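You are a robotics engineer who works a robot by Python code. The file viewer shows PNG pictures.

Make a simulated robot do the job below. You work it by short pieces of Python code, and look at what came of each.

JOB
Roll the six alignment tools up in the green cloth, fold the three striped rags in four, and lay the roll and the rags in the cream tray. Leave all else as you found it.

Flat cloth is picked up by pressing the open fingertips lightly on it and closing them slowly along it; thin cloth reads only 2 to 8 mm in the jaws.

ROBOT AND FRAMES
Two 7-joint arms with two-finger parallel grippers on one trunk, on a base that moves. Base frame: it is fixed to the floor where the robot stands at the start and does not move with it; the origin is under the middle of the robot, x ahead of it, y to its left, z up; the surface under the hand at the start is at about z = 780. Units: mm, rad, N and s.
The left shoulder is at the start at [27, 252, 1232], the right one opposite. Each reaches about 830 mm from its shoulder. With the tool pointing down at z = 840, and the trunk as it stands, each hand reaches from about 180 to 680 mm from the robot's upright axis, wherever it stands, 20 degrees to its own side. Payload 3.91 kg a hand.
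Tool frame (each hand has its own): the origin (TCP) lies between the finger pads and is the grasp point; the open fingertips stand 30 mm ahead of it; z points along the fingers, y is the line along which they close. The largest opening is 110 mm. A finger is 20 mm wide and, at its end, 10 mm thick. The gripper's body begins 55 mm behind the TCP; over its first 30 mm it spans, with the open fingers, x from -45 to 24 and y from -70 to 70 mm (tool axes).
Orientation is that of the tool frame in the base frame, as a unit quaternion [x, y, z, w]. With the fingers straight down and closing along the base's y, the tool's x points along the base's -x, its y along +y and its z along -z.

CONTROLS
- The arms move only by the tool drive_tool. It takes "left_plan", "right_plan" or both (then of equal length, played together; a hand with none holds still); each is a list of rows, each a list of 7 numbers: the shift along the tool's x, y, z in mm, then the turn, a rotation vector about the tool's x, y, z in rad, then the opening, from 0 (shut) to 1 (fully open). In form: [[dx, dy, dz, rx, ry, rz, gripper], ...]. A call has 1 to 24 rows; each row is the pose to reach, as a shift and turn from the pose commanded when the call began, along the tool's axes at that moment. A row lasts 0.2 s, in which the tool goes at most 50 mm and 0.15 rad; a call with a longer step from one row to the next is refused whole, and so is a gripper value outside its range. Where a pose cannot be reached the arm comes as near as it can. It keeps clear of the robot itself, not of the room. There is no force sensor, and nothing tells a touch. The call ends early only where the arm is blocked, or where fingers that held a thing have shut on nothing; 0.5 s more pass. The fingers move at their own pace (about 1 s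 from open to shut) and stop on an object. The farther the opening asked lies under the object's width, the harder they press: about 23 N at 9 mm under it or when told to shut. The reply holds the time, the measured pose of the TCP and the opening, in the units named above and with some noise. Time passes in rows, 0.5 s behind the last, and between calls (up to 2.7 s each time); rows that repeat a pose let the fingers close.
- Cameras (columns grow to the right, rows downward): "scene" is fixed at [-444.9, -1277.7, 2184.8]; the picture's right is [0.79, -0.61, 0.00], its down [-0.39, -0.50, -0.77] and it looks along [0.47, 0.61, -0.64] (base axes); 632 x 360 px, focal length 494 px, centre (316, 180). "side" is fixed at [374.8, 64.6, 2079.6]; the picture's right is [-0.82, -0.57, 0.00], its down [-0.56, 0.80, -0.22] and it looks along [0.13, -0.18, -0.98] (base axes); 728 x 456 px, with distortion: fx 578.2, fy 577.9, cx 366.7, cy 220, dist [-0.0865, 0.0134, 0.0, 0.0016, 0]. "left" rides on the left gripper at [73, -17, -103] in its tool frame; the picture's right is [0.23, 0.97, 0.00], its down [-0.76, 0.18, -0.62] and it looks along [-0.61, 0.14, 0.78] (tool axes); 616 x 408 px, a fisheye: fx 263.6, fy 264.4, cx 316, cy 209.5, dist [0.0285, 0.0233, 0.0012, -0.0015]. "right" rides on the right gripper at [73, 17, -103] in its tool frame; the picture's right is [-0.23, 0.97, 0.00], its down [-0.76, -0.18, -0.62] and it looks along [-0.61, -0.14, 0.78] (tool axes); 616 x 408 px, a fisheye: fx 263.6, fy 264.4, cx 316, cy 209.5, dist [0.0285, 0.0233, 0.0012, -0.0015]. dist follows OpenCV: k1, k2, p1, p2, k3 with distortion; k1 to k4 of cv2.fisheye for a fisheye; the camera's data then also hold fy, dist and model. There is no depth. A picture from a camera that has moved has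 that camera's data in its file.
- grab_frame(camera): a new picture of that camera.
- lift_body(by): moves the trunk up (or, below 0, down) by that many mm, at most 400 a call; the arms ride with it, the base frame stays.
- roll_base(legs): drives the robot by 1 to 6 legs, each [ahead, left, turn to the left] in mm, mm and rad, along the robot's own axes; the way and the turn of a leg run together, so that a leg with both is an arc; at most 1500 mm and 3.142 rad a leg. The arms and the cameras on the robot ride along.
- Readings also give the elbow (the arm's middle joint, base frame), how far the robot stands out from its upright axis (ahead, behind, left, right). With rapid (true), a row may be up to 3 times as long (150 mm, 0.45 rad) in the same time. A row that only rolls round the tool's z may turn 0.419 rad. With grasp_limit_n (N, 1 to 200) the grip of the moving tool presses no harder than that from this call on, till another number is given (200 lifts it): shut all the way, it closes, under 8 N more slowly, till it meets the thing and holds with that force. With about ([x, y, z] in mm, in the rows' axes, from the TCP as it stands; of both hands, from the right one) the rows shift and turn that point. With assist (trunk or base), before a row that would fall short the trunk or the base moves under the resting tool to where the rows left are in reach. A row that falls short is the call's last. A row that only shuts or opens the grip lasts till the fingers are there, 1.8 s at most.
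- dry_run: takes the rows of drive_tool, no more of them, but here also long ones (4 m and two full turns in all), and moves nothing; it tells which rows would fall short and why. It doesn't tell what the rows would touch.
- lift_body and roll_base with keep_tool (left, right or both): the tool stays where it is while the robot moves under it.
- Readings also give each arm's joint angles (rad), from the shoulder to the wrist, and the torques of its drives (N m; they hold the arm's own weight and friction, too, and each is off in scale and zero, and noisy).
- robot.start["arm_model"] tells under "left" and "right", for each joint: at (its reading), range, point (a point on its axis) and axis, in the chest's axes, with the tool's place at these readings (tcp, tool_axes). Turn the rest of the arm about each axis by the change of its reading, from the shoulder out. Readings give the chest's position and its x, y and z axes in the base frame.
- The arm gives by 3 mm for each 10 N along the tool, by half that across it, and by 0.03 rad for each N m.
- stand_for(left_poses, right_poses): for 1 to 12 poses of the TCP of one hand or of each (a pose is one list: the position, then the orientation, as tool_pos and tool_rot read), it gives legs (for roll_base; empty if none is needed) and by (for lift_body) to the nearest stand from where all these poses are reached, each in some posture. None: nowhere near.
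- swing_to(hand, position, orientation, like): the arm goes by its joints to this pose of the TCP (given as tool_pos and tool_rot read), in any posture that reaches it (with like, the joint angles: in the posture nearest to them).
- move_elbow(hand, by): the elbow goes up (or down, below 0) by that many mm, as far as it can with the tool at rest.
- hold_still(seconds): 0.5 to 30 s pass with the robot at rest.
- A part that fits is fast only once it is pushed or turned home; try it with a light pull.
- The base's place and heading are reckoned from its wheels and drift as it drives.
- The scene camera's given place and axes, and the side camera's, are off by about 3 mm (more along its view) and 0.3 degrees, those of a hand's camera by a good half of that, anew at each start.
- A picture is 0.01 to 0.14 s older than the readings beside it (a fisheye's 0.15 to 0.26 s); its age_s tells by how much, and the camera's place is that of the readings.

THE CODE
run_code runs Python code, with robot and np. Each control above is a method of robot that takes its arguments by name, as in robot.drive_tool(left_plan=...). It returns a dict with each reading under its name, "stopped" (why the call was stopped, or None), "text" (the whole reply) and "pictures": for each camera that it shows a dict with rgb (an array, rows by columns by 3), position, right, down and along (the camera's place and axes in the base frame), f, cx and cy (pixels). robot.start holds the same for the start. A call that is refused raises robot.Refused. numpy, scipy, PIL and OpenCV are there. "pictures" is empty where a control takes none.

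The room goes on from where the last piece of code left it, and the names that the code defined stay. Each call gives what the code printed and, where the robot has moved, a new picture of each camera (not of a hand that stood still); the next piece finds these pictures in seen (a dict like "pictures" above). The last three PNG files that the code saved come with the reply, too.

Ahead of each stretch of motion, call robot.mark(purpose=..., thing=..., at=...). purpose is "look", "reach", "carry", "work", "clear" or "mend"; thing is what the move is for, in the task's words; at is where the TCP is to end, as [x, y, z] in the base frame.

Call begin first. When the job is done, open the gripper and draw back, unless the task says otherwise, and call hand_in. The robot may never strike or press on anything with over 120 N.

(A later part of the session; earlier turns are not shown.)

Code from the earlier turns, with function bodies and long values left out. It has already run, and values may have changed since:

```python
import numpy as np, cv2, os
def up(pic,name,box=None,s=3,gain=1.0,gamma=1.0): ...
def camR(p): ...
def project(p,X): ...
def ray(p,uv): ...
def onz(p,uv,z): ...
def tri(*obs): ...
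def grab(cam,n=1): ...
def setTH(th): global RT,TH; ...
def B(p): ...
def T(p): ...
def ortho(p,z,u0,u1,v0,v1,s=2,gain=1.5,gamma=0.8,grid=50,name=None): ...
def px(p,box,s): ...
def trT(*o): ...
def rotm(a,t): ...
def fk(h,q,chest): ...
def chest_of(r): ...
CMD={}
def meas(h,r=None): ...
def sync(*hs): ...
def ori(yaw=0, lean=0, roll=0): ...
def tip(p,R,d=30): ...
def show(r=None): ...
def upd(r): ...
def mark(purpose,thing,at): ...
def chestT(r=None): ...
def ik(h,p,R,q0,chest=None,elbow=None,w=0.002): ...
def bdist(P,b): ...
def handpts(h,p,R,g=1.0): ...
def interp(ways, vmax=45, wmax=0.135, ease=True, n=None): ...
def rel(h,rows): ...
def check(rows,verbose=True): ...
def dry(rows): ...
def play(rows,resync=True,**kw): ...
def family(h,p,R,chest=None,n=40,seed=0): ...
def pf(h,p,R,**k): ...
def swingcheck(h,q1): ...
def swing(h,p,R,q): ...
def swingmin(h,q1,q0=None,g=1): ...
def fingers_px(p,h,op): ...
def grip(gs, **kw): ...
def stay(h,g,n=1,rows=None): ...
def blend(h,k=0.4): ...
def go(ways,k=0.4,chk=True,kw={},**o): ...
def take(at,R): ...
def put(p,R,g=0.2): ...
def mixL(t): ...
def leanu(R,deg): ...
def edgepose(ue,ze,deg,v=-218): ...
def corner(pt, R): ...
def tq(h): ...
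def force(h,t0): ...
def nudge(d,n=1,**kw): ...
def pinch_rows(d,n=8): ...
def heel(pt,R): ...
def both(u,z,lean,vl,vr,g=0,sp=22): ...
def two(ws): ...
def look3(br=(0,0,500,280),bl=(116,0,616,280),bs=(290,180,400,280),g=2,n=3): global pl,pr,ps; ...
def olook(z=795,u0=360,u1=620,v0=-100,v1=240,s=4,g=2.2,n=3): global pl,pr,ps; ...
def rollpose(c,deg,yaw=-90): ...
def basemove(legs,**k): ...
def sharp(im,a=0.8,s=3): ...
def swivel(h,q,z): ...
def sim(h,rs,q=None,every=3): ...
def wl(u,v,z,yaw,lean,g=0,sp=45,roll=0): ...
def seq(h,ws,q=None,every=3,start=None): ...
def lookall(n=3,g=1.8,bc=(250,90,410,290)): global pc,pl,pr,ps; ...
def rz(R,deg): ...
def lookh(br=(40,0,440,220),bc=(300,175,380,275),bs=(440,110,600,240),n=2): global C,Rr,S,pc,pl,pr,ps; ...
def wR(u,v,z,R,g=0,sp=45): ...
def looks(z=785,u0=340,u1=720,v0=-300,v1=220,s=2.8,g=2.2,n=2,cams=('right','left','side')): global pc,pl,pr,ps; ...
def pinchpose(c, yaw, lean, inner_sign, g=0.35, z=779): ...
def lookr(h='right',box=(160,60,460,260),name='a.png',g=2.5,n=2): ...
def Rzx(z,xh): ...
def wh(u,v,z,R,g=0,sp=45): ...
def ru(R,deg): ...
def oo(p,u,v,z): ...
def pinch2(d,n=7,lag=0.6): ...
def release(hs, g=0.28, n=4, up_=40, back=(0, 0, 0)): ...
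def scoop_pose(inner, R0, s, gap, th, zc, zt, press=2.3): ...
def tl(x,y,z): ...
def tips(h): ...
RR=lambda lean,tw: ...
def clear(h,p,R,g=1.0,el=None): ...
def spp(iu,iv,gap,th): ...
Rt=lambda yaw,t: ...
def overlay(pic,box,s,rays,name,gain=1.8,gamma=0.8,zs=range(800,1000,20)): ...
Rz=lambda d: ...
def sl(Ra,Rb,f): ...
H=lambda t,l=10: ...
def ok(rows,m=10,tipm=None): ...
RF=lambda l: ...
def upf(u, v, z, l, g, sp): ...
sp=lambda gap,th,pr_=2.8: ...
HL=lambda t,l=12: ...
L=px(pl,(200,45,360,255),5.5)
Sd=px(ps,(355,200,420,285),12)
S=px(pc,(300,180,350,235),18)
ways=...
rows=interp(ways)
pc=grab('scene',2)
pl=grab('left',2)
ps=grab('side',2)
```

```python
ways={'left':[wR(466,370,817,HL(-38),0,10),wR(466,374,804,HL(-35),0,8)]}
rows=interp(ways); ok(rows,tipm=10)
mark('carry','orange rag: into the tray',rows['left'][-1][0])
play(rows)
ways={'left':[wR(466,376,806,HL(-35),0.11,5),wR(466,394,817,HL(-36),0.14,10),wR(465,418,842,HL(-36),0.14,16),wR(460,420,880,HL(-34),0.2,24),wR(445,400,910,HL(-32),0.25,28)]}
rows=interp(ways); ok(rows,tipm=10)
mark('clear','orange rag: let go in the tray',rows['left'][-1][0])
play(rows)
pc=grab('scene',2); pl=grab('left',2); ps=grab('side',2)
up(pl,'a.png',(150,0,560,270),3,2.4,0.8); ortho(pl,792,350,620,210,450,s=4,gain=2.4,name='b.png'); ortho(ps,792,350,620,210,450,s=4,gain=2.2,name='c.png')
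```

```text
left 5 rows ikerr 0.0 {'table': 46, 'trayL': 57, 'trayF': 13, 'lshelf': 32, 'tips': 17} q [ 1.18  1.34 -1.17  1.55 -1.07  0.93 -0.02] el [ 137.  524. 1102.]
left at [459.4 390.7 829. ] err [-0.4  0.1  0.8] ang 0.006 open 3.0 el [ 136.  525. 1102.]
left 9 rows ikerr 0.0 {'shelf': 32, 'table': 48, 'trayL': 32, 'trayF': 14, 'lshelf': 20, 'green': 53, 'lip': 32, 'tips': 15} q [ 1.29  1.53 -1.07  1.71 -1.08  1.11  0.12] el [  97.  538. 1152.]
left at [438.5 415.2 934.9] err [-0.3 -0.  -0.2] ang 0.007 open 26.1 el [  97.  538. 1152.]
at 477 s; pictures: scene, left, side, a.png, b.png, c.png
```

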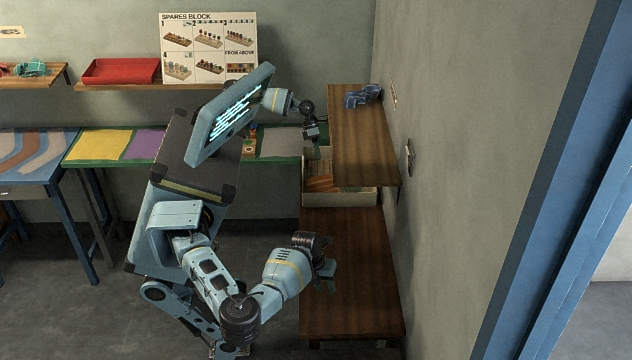

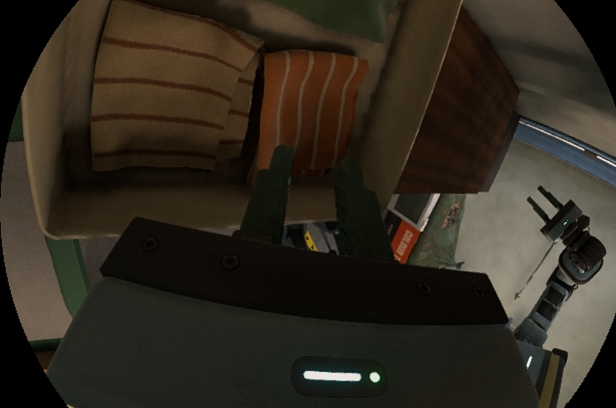

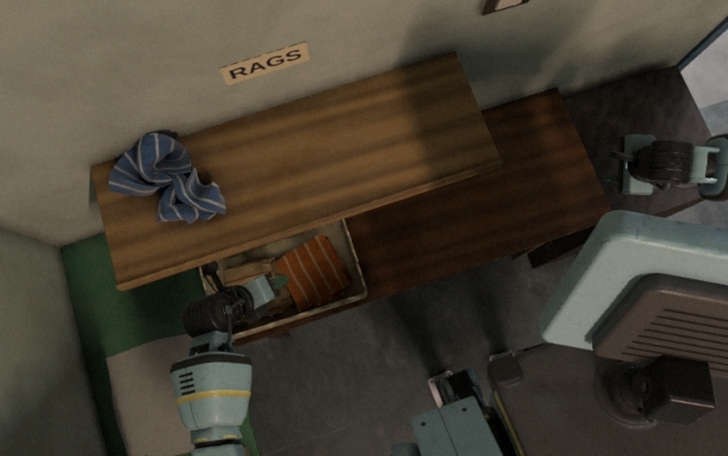

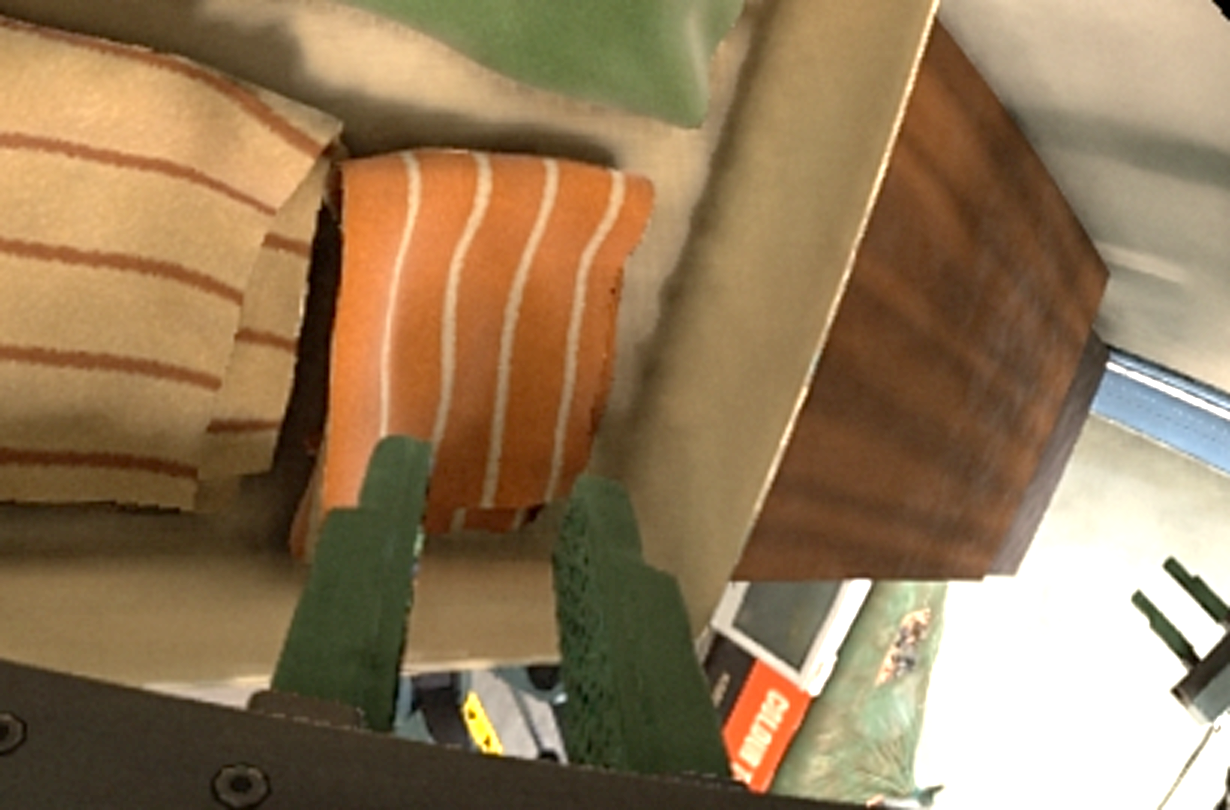

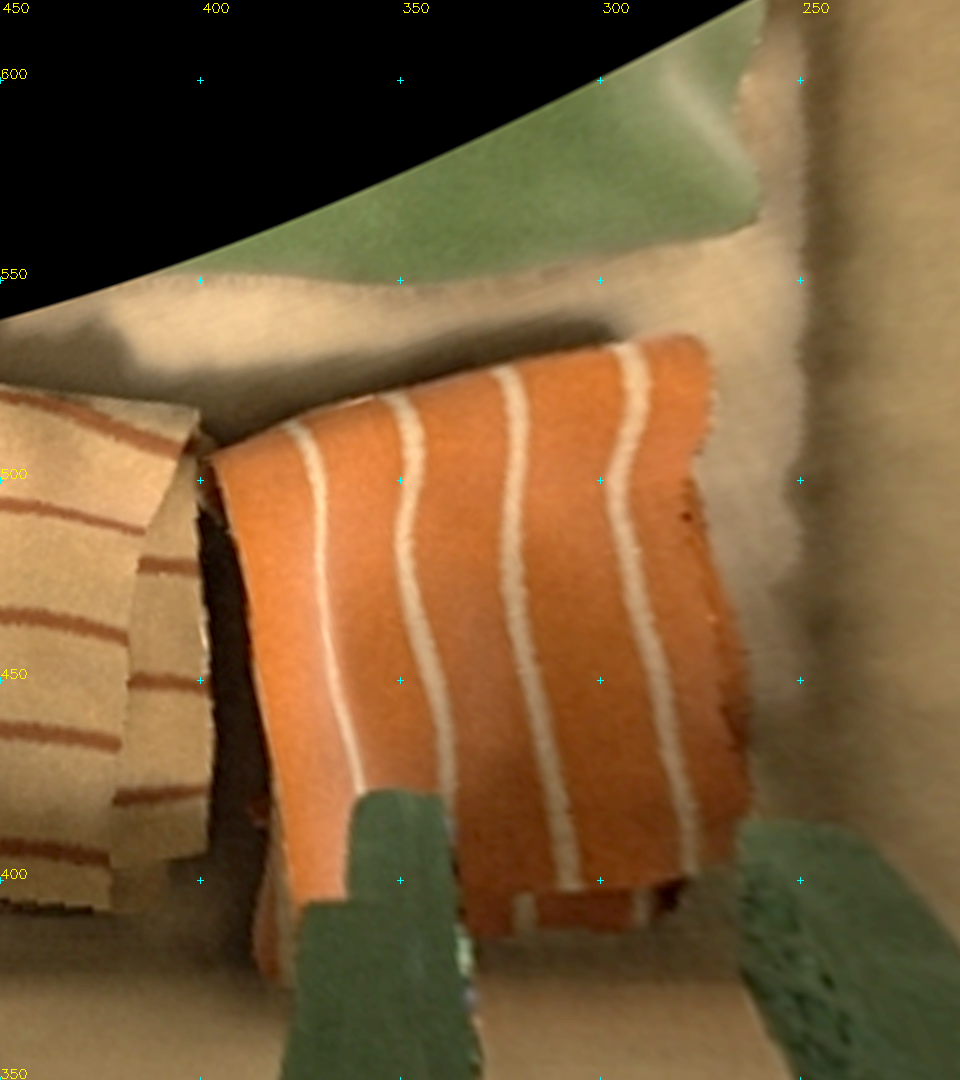

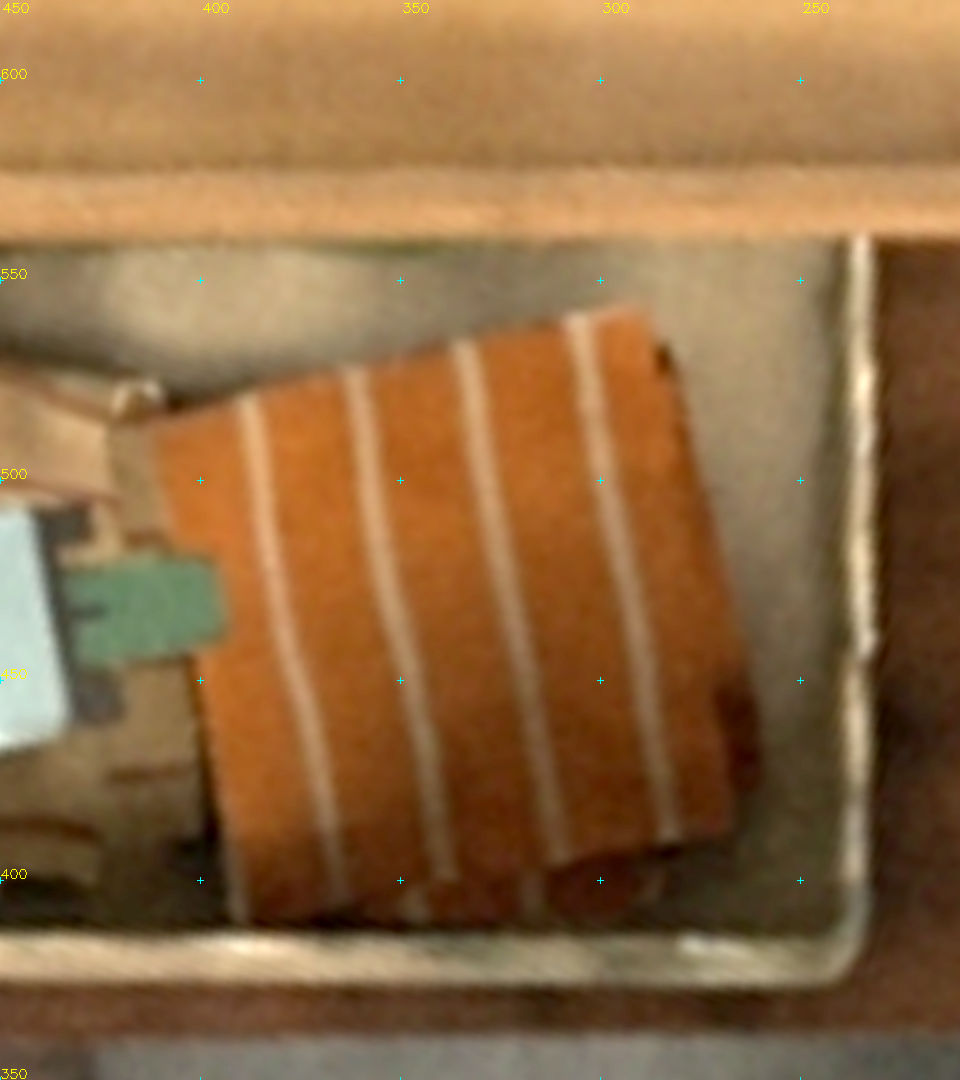

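```python
ps=grab('side',6); pc=grab('scene',6)
ortho(ps,1150,520,720,400,640,s=5,gain=2.0,name='a.png'); up(pc,'b.png',(335,76,395,116),20,1.8,0.8); up(ps,'c.png',(100,122,236,230),9,2.0,0.8)
print(T(ps['position']).round(),T(pc['position']).round()); show()
```

```text
[ 262.  276. 2080.] [  406. -1291.  2185.]
left tcp [438.5 415.2 934.9] z [ 0.2  -0.51 -0.84] x [0.98 0.16 0.14] open 26.1 elbow [  97.  538. 1152.] q [ 1.27  1.53 -1.05  1.71 -1.08  1.11  0.12]
right tcp [ 442.  -320.9  969.2] z [ 0.26 -0.   -0.96] x [0.33 0.94 0.09] open 33.1 elbow [ 230. -582. 1171.] q [ 2.02  1.11 -1.66  2.22 -1.84  1.4  -0.08]
t 477.4 stopped None chest [  38.  -45. 1175.]
at 477 s; pictures: a.png, b.png, c.png
```

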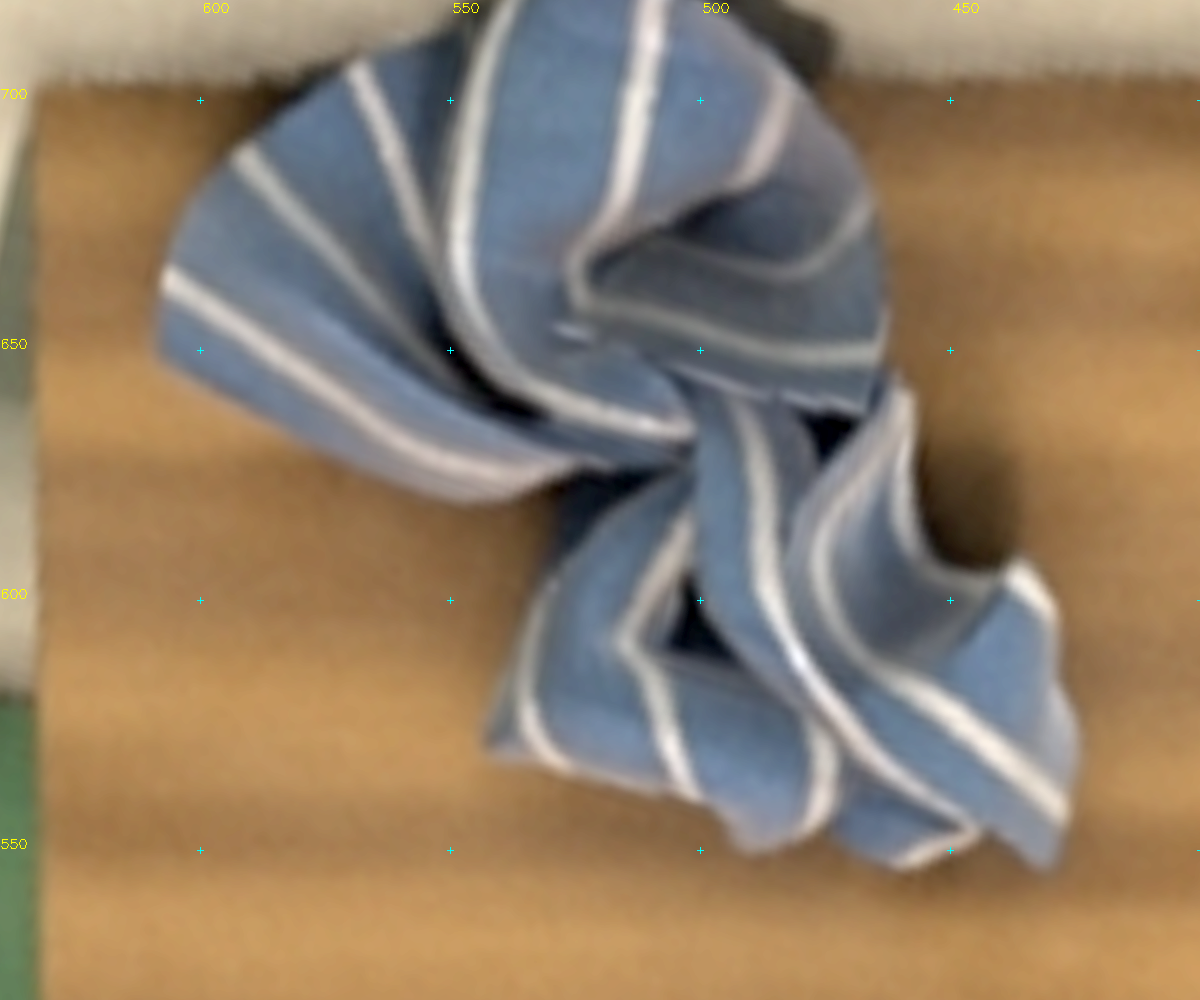

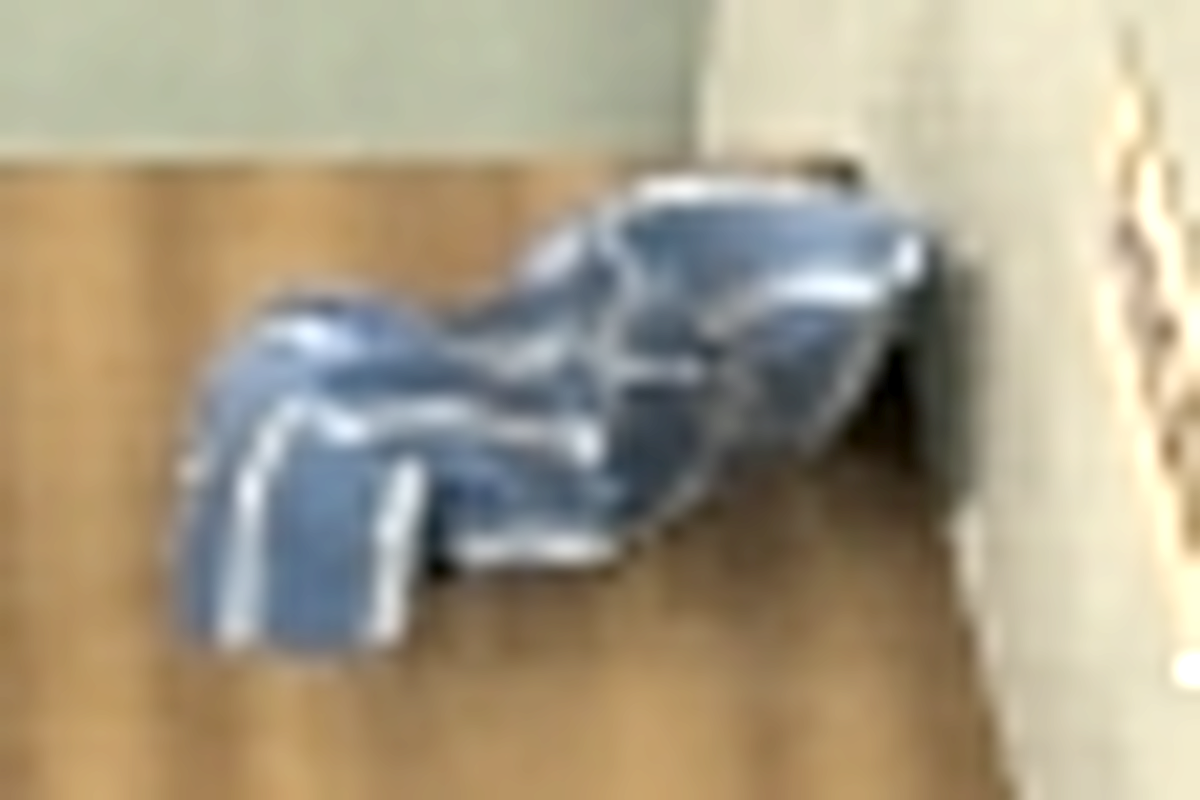

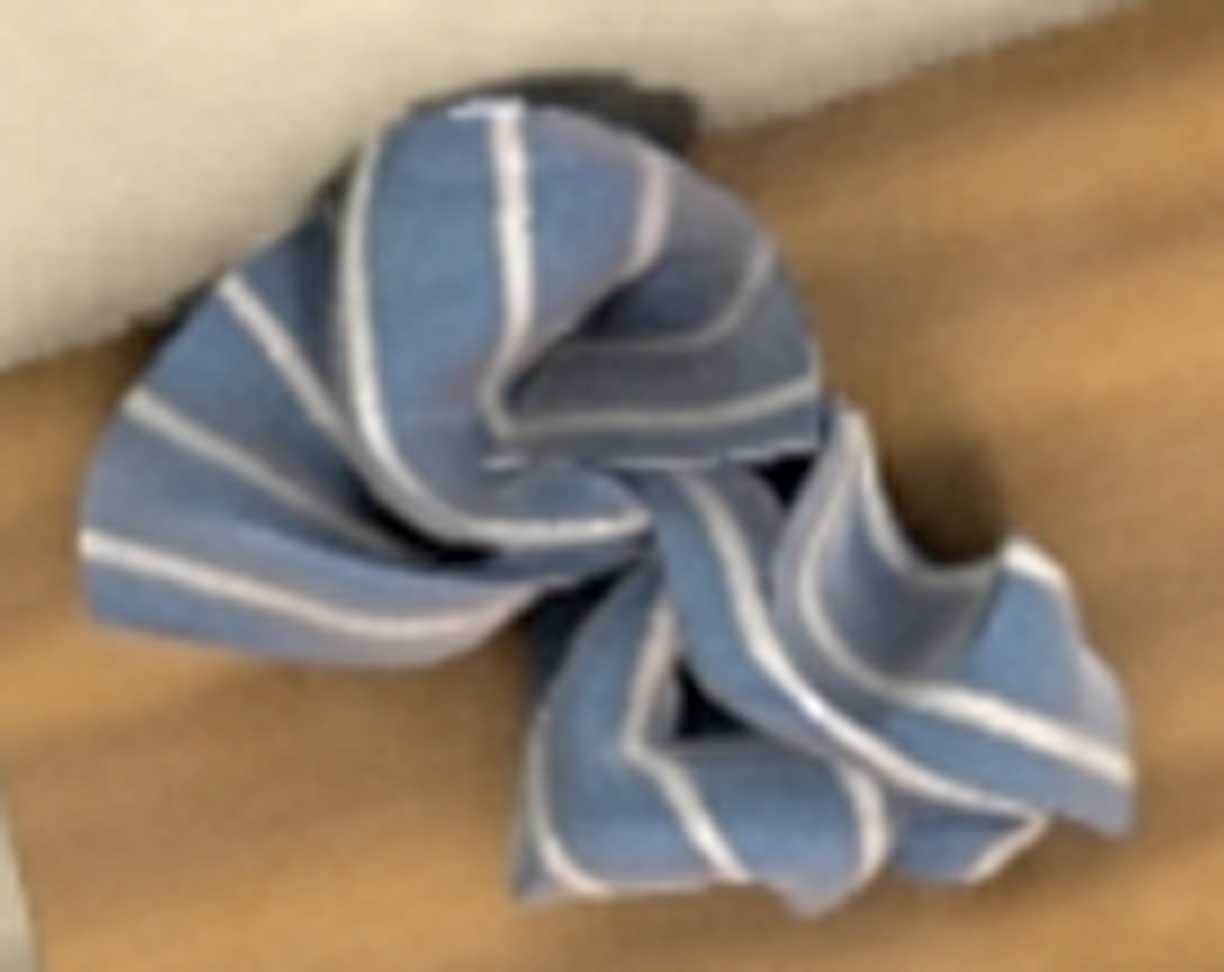

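```python
sync()
RQ=ori(27,33)
ways={'left':[wR(415,385,975,ru(ori(5,25),-24),0.3,40),wR(410,400,1090,ru(ori(12,42),-12),0.33,45),wR(440,450,1200,ori(20,45),0.35,45),wR(540,530,1235,ori(25,40),0.37,45),wR(635,588,1205,RQ,0.37,35)]}
rows=interp(ways); check(rows); dry(rows); sim('left',rows['left'],every=2)
w2={'left':ways['left']+[wR(659,595,1143,RQ,0.37,35)]}; rows2=interp(w2); check(rows2); dry(rows2)
```

```text
left 16 rows ikerr 0.0 {'shelf': 27, 'wall': 57, 'lshelf': 18, 'lip': 27} q [-0.33  2.36  0.51  0.77 -1.03  1.14  0.22] el [ 243.  431. 1330.]
every row is in reach
   0 [428. 408. 949.] [ 1.27  1.6  -1.05  1.83 -1.12  1.03  0.19] [  79.  540. 1168.] 0.0
   2 [ 400.  395. 1011.] [ 1.31  1.83 -1.    2.15 -1.32  0.85  0.49] [  21.  535. 1217.] 0.0
   4 [ 391.  398. 1081.] [ 1.37  1.96 -0.87  2.33 -1.56  0.86  0.8 ] [ -16.  524. 1243.] 0.0
   6 [ 396.  411. 1160.] [ 1.34  1.91 -0.55  2.32 -1.65  1.15  0.94] [  -3.  526. 1245.] 0.0
   8 [ 425.  448. 1226.] [ 0.96  1.87 -0.07  2.12 -1.67  1.33  0.87] [  33.  525. 1264.] 0.0
   10 [ 489.  499. 1254.] [ 0.48  2.05  0.21  1.74 -1.51  1.17  0.73] [  76.  499. 1328.] 0.0
   12 [ 553.  542. 1256.] [ 0.11  2.19  0.37  1.34 -1.32  1.11  0.53] [ 144.  471. 1351.] 0.0
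   14 [ 608.  574. 1238.] [-0.23  2.32  0.47  0.9  -1.09  1.12  0.29] [ 222.  440. 1340.] 0.0
   15 [ 620.  581. 1230.] [-0.33  2.36  0.51  0.77 -1.03  1.14  0.22] [ 243.  431. 1330.] 0.0
  min {'shelf': 27, 'lshelf': 18, 'lip': 27}
left 18 rows ikerr 0.0 {'shelf': 0, 'wall': 33, 'lshelf': 18, 'lip': 27} q [-0.48  2.36  0.52  0.74 -1.    1.03  0.21] el [ 265.  431. 1301.]
every row is in reach
at 477 s; pictures: scene, side
```

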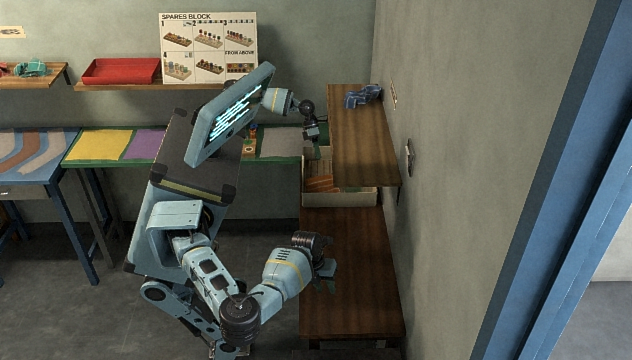

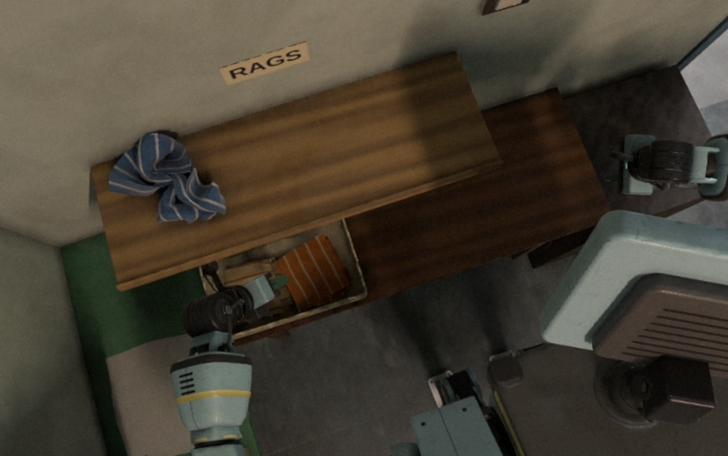

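```python
for mid in ([(420,360,975,ru(ori(5,25),-20)),(420,350,1090,ru(ori(12,45),-5)),(450,400,1195,ori(20,52)),(545,515,1228,ori(25,45))],
            [(425,385,975,ru(ori(5,28),-20)),(440,400,1090,ru(ori(15,58),-5)),(465,450,1190,ori(24,62)),(555,535,1222,ori(27,50))]):
    w={'left':[wR(*m_,0.35,45) for m_ in mid]+[wR(635,588,1205,ori(27,38),0.37,35)]}
    rr=interp(w); check(rr); sim('left',rr['left'],every=3)
```

```text
left 17 rows ikerr 2.9 {'shelf': 22, 'wall': 57, 'lshelf': 18, 'lip': 22} q [ 2.01  0.91 -0.69  0.95 -2.37  1.62  0.22] el [ 276.  457. 1195.]
   0 [430. 403. 948.] [ 1.28  1.59 -1.04  1.84 -1.15  1.04  0.22] [  83.  540. 1165.] 0.0
   3 [ 404.  359. 1030.] [ 1.35  1.77 -0.92  2.32 -1.64  0.96  0.84] [  35.  538. 1206.] 0.0
   6 [ 400.  349. 1125.] [ 1.33  1.71 -0.56  2.49 -1.91  1.3   1.16] [  49.  538. 1206.] 2.9
   9 [ 440.  409. 1224.] [ 1.53  1.44 -0.43  2.23 -2.    1.7   0.94] [ 121.  534. 1166.] 0.0
   12 [ 527.  507. 1249.] [ 1.76  1.18 -0.55  1.66 -2.18  1.77  0.55] [ 200.  508. 1160.] 0.0
   15 [ 606.  572. 1235.] [ 1.97  0.95 -0.67  1.06 -2.34  1.66  0.27] [ 266.  467. 1187.] 0.0
   16 [ 619.  580. 1229.] [ 2.01  0.91 -0.69  0.95 -2.37  1.62  0.22] [ 276.  457. 1195.] 0.0
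  min {'shelf': 22, 'lshelf': 18, 'lip': 22}
left 17 rows ikerr 1.8 {'shelf': 23, 'wall': 57, 'lshelf': 18, 'lip': 23} q [ 2.05  0.94 -0.8   0.95 -2.29  1.59  0.25] el [ 270.  462. 1201.]
   0 [431. 409. 947.] [ 1.27  1.59 -1.04  1.82 -1.13  1.04  0.2 ] [  82.  540. 1165.] 0.0
   3 [ 411.  393. 1018.] [ 1.32  1.83 -0.99  2.23 -1.58  0.81  0.69] [  21.  535. 1217.] 0.0
   6 [ 414.  394. 1078.] [ 1.44  1.89 -1.01  2.46 -2.21  0.85  1.22] [  -3.  531. 1223.] 0.0
   9 [ 432.  425. 1185.] [ 1.56  1.73 -0.75  2.39 -2.19  1.29  1.16] [  36.  538. 1201.] 0.0
   12 [ 514.  509. 1239.] [ 1.73  1.36 -0.68  1.82 -2.15  1.56  0.71] [ 149.  528. 1168.] 0.0
   15 [ 605.  572. 1234.] [ 2.    1.   -0.78  1.1  -2.27  1.61  0.31] [ 255.  475. 1191.] 0.0
   16 [ 619.  580. 1229.] [ 2.05  0.94 -0.8   0.95 -2.29  1.59  0.25] [ 270.  462. 1201.] 0.0
  min {'shelf': 23, 'lshelf': 18, 'lip': 23}
at 477 s; pictures: none, as the robot has not moved
```

```python
mid=[(422,380,975,ru(ori(5,27),-20)),(428,390,1090,ru(ori(14,49),-5)),(455,435,1195,ori(22,54)),(550,525,1226,ori(26,46))]
w={'left':[wR(*m_,0.35,45) for m_ in mid]+[wR(637,590,1200,ori(27,36),0.37,35)]}
rows=interp(w); ok(rows,tipm=20)
mark('reach','blue rag: free corner',rows['left'][-1][0])
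play(rows); show()
pl=grab('left',3); ps=grab('side',2)
up(pl,'a.png',(180,0,560,280),3.4,1.8,0.8); ortho(pl,1141,560,720,480,660,s=6,gain=1.8,name='b.png')
```

```text
left 17 rows ikerr 0.0 {'shelf': 25, 'wall': 55, 'lshelf': 18, 'lip': 25} q [ 2.05  0.89 -0.74  0.87 -2.34  1.62  0.2 ] el [ 280.  452. 1203.]
left at [ 620.3  581.8 1224.2] err [-1.  -0.2 -0.1] ang 0.009 open 39.0 el [ 283.  451. 1198.]
left tcp [ 620.3  581.8 1224.2] z [ 0.53  0.26 -0.81] x [0.72 0.36 0.59] open 39.0 elbow [ 283.  451. 1198.] q [ 2.01  0.88 -0.66  0.89 -2.39  1.63  0.18]
right tcp [ 441.9 -320.8  969.3] z [ 0.26 -0.   -0.96] x [0.33 0.94 0.09] open 33.1 elbow [ 230. -582. 1171.] q [ 2.02  1.11 -1.66  2.22 -1.84  1.4  -0.08]
t 481.4 stopped None chest [  37.  -45. 1176.]
at 481 s; pictures: scene, left, side, a.png, b.png
```

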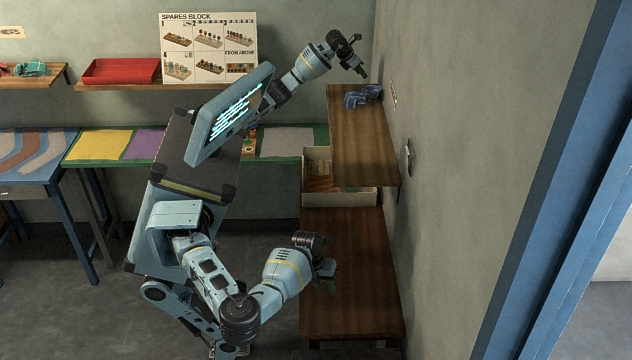

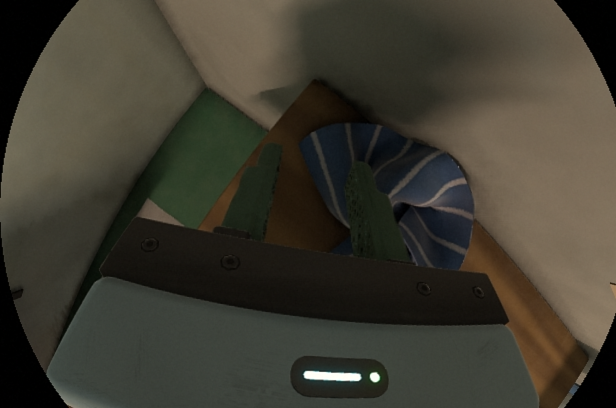

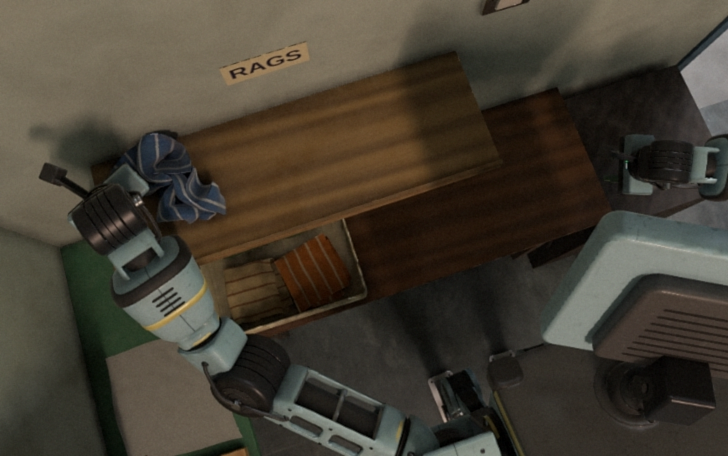

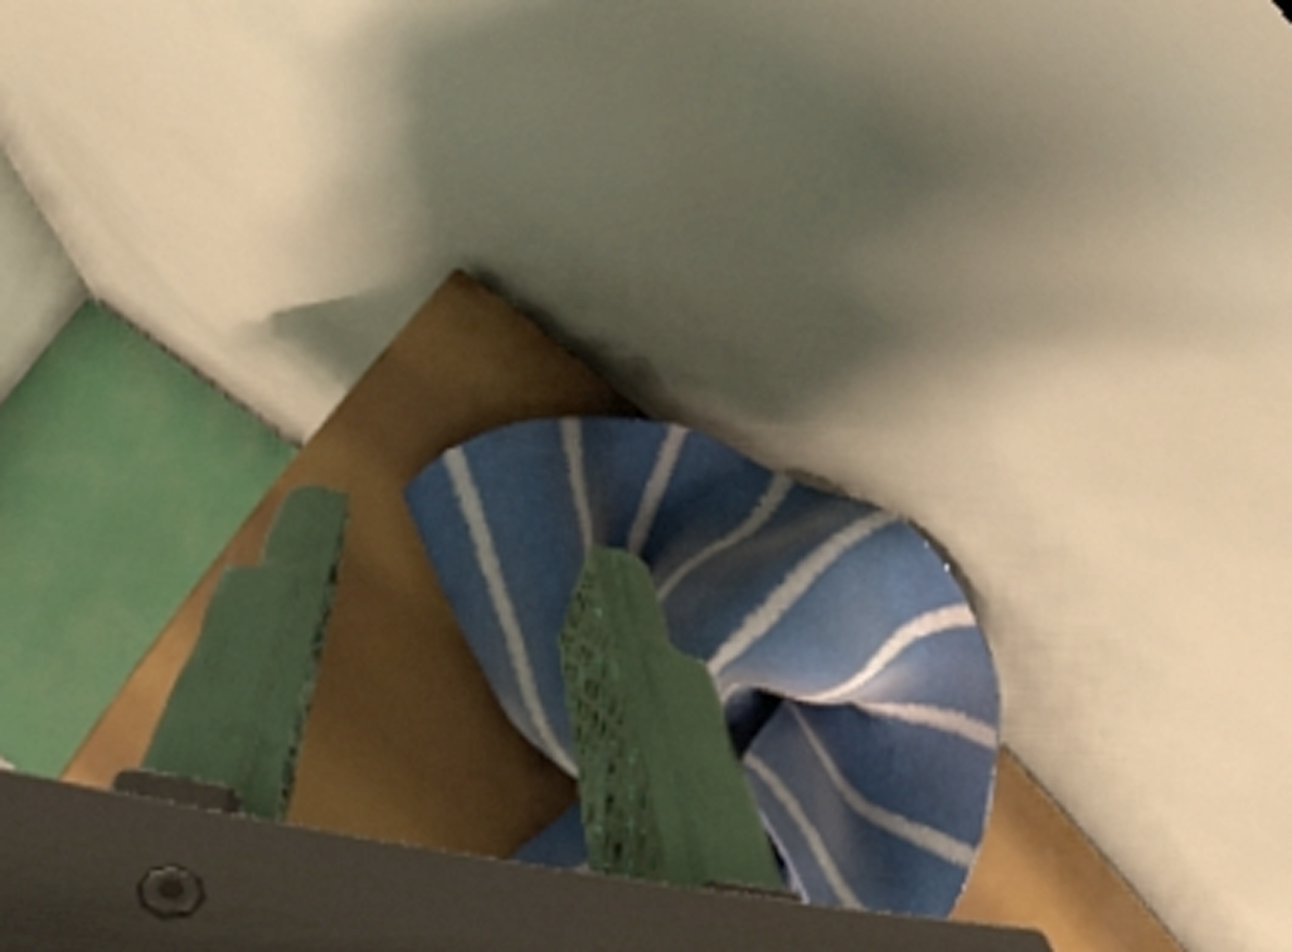

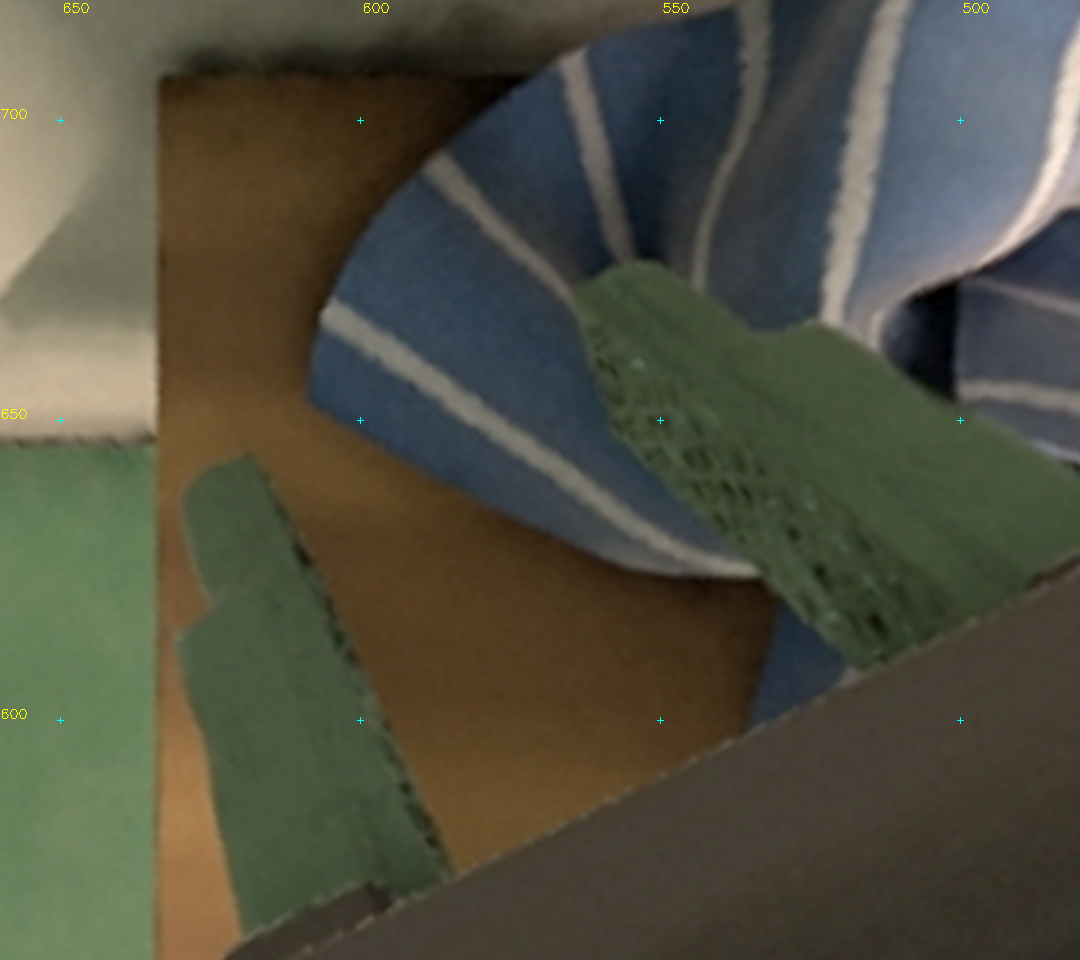

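```python
ps_old=ps
def opx(p,z,u1,v1,s): return lambda x,y: oo(p,u1-y/s,v1-x/s,z)
# side picture taken before the hand came (same scene): rebuild pixels from its ortho coordinates
S0=opx(ps,1150,720,640,5); L0=opx(pl,1141,720,660,6)
for nm,a_,b_ in [('Q',(158,352),(309,402)),('s1',(164,278),(324,314)),('s2',(240,150),(432,160)),('s3',(357,63),(570,55))]:
    print(nm,trT(S0(*a_),L0(*b_)))
print('shelf corner',trT(S0(38,85),L0(160,76)))
print(T(pl['position']).round())
# side edge heights
for a_ in [(250,410),(350,468),(440,502)]:
    print([ (z,((np.array([660,720])-T(onz(pl,project(pl,onz(*S0(*a_),z))[0],1141))[[1,0]])*6).round()) for z in (1140,1150,1160,1170)])
```

```text
Q (array([ 650.8,  608.5, 1148.6]), [[0.2, -0.4], [-1.0, 0.3]])
s1 (array([ 663.7,  605.7, 1153.3]), [[0.1, -0.4], [-0.9, 0.4]])
s2 (array([ 685.9,  588.7, 1159.6]), [[-0.0, -0.1], [-0.2, 0.2]])
s3 (array([ 704.6,  567. , 1154.9]), [[0.1, 0.2], [0.3, -0.3]])
shelf corner (array([ 701.5,  631.1, 1153.4]), [[-0.0, -0.1], [-0.1, 0.1]])
[ 611.  596. 1351.]
[(1140, array([400., 469.])), (1150, array([422., 485.])), (1160, array([446., 503.])), (1170, array([473., 522.]))]
[(1140, array([520., 539.])), (1150, array([547., 557.])), (1160, array([576., 578.])), (1170, array([609., 601.]))]
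[(1140, array([629., 580.])), (1150, array([660., 600.])), (1160, array([694., 623.])), (1170, array([731., 648.]))]
at 481 s; pictures: none, as the robot has not moved
```

```python
sync()
yawQ=28.5; leanQ=31; RQ=ori(yawQ,leanQ)
dQ=np.array([np.sin(np.radians(yawQ)),-np.cos(np.radians(yawQ))]); Q=np.array([653,608.5])
off=8.0*RQ[:,0]; innQ=Q+32*dQ+off[:2]
spQ=lambda gap,th,pr_=2.3,zc=1143: scoop_pose(innQ,RQ,1,gap,th,zc+9*RQ[2,0],zc-0.9+9*RQ[2,0],pr_)
a=spQ(38,-1.2,-14)
rs=interp({'left':[(a[0],a[1],a[2],20)]})['left']+[spQ(38,-1.2,-7),spQ(38,-1.2,-2),spQ(38,-1.2,1.5),spQ(38,-1.2,2.3)]
gaps=[33,30,27,23,18,12,6,0,0,0]; ths=[-1.2,-1,2,6,11,16,19,21,22,22]; gl=[35,31.5,28.5,25,20.5,15,9,5,3,3]
sc=[spQ(g_,t_)[:2]+(g/110,) for g,t_,g_ in zip(gaps,ths,gl)]
res=check({'left':rs+sc}); r=dry({'left':rs+sc})
assert 'every row' in r['text'] and res['left']['wall']>8 and res['left']['lip']>10
mark('reach','blue rag: free corner',rs[-1][0])
play({'left':rs},resync=False)
pl=grab('left',3); up(pl,'a.png',(200,20,480,260),4.5,1.8,0.8); ortho(pl,1143,600,720,520,650,s=8,gain=1.8,name='b.png')
```

```text
left 18 rows ikerr 0.0 {'shelf': 1, 'wall': -1, 'lip': 59} q [ 2.12  0.58 -0.93  0.42 -2.71  1.52  0.27] el [ 343.  368. 1226.]
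every row is in reach
Traceback (most recent call last):
  File "code242", line 11, in <module>
    assert 'every row' in r['text'] and res['left']['wall']>8 and res['left']['lip']>10
           ^^^^^^^^^^^^^^^^^^^^^^^^^^^^^^^^^^^^^^^^^^^^^^^^^^^^^^^^^^^^^^^^^^^^^^^^^^^^
AssertionError
at 481 s; pictures: scene, side
```

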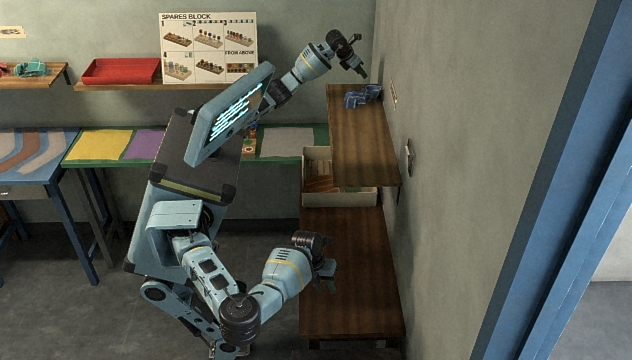

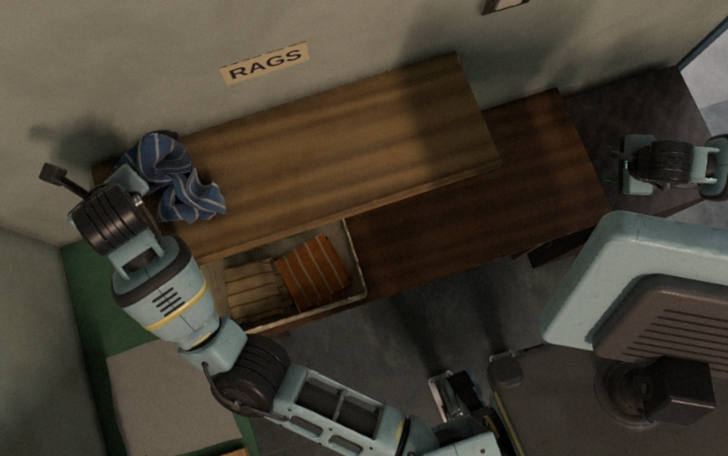

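```python
leanQ=35; RQ=ori(yawQ,leanQ); off=8.0*RQ[:,0]; innQ=Q+32*dQ+off[:2]
a=spQ(38,-1.2,-14)
rs=interp({'left':[(a[0],a[1],a[2],20)]})['left']+[spQ(38,-1.2,-7),spQ(38,-1.2,-2),spQ(38,-1.2,1.5),spQ(38,-1.2,2.3)]
ths=[-1.2,-1,1,4,7,9,10,10,10,10]
sc=[spQ(g_,t_)[:2]+(g/110,) for g,t_,g_ in zip(gaps,ths,gl)]
res=check({'left':rs+sc}); r=dry({'left':rs+sc})
print([round(clear('left',*x)['wall']) for x in rs+sc])
assert 'every row' in r['text'] and res['left']['wall']>14 and res['left']['lip']>10
mark('reach','blue rag: free corner',rs[-1][0])
play({'left':rs},resync=False)
pl=grab('left',3); up(pl,'a.png',(200,20,480,260),4.5,1.8,0.8); ortho(pl,1143,600,720,520,650,s=8,gain=1.8,name='b.png')
```

```text
left 18 rows ikerr 0.0 {'shelf': 1, 'wall': 19, 'lip': 48} q [ 1.99  0.75 -0.78  0.74 -2.56  1.54  0.29] el [ 314.  418. 1191.]
every row is in reach
[51, 42, 32, 27, 27, 27, 27, 27, 28, 27, 27, 27, 27, 23, 20, 19, 19, 19]
left at [ 650.3  593.  1169.8] err [ 0.6  0.4 -0.3] ang 0.005 open 39.0 el [ 297.  437. 1189.]
at 483 s; pictures: scene, left, side, a.png, b.png
```

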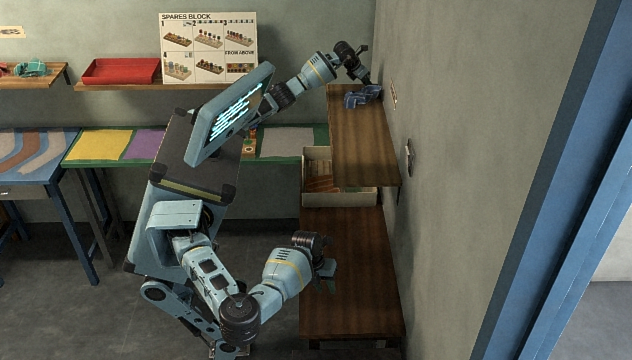

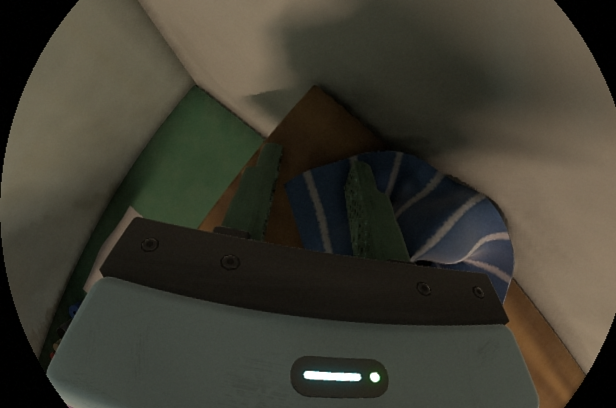

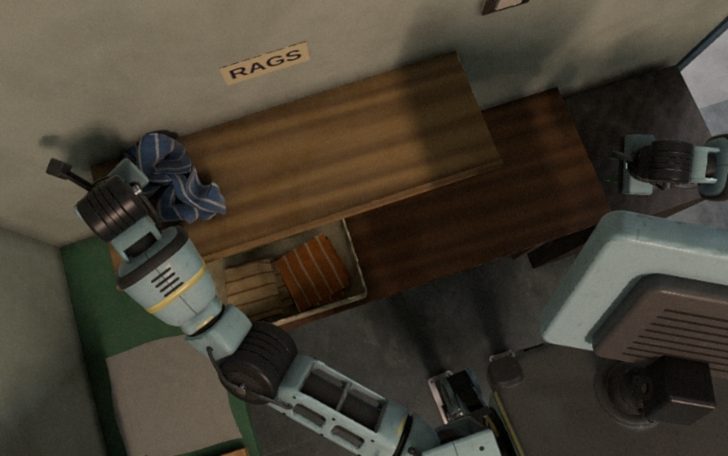

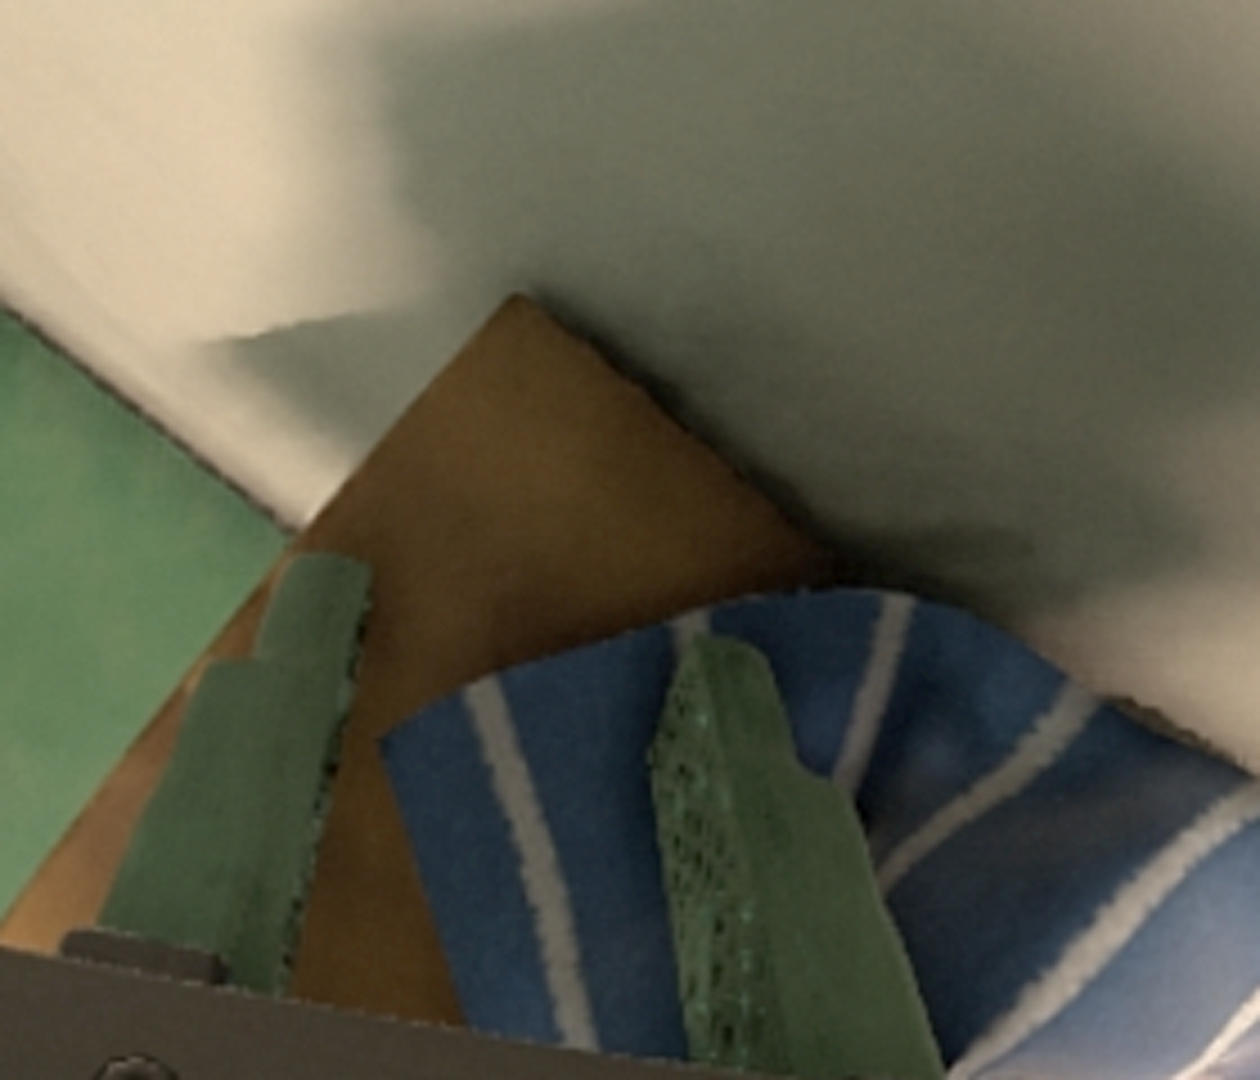

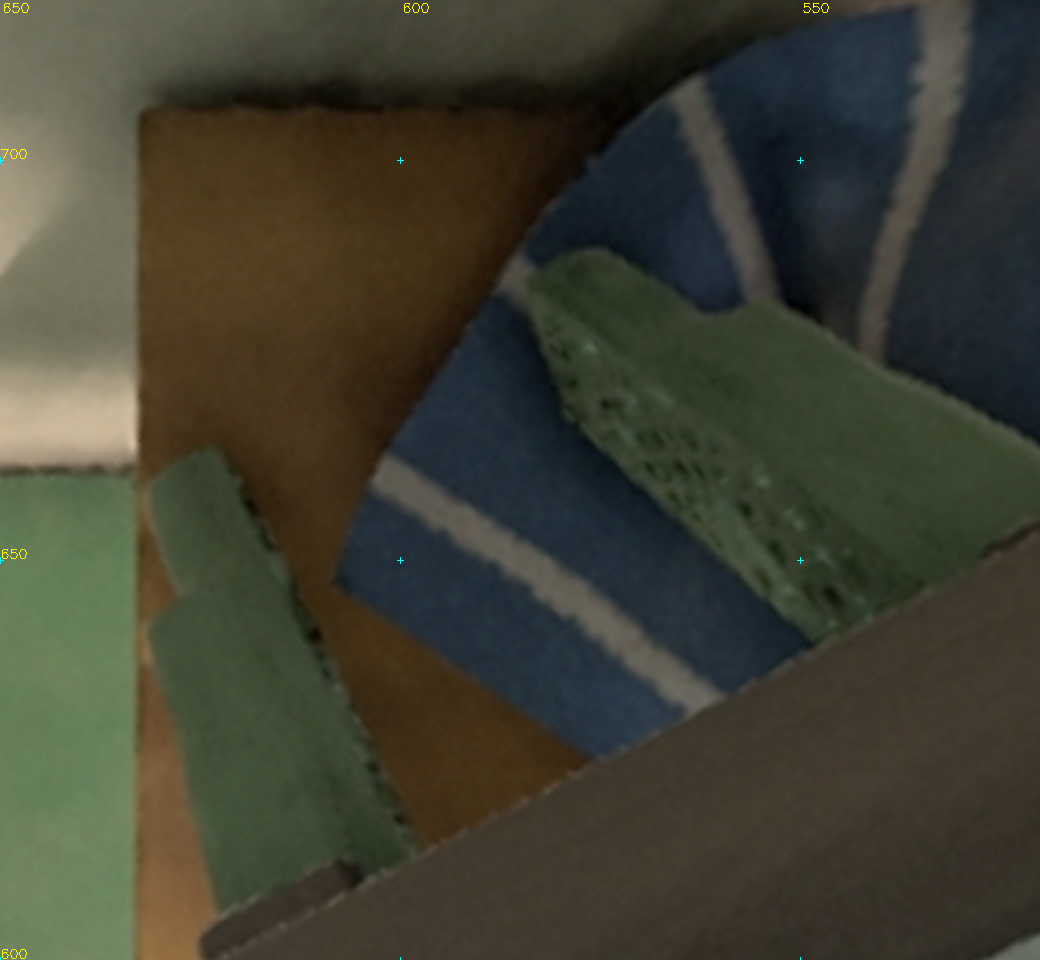

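```python
hQ=Q+32*dQ
yawQ=35.5; RQ=ori(yawQ,leanQ); off=8.0*RQ[:,0]; innQ=hQ+off[:2]
rs=[spQ(38,-1.2,3.2),spQ(38,-1.2,5),spQ(38,-1.2,6.3),spQ(38,-1.2,6.3)]
Rm=sl(CMD['left'][1],rs[0][1],0.55); rs[0]=((CMD['left'][0]+rs[0][0])/2,Rm,rs[0][2])
res=check({'left':rs}); r=dry({'left':rs})
assert 'every row' in r['text'] and res['left']['wall']>14
play({'left':rs},resync=False)
p,R=meas('left'); print('heel z',(p+30*R[:,2]-9*R[:,0]).round(1))
pl=grab('left',3); up(pl,'a.png',(200,20,480,260),4.5,1.8,0.8); ortho(pl,1139,600,720,520,650,s=8,gain=1.8,name='b.png')
```

```text
left 4 rows ikerr 0.0 {'shelf': -3, 'wall': 27, 'lip': 51} q [ 1.95  0.82 -0.7   0.77 -2.45  1.51  0.31] el [ 298.  437. 1183.]
every row is in reach
left at [ 649.1  591.  1166.7] err [0.7 0.7 0.6] ang 0.005 open 39.0 el [ 298.  437. 1184.]
heel z [ 657.6  596.2 1137. ]
at 484 s; pictures: scene, left, side, a.png, b.png
```

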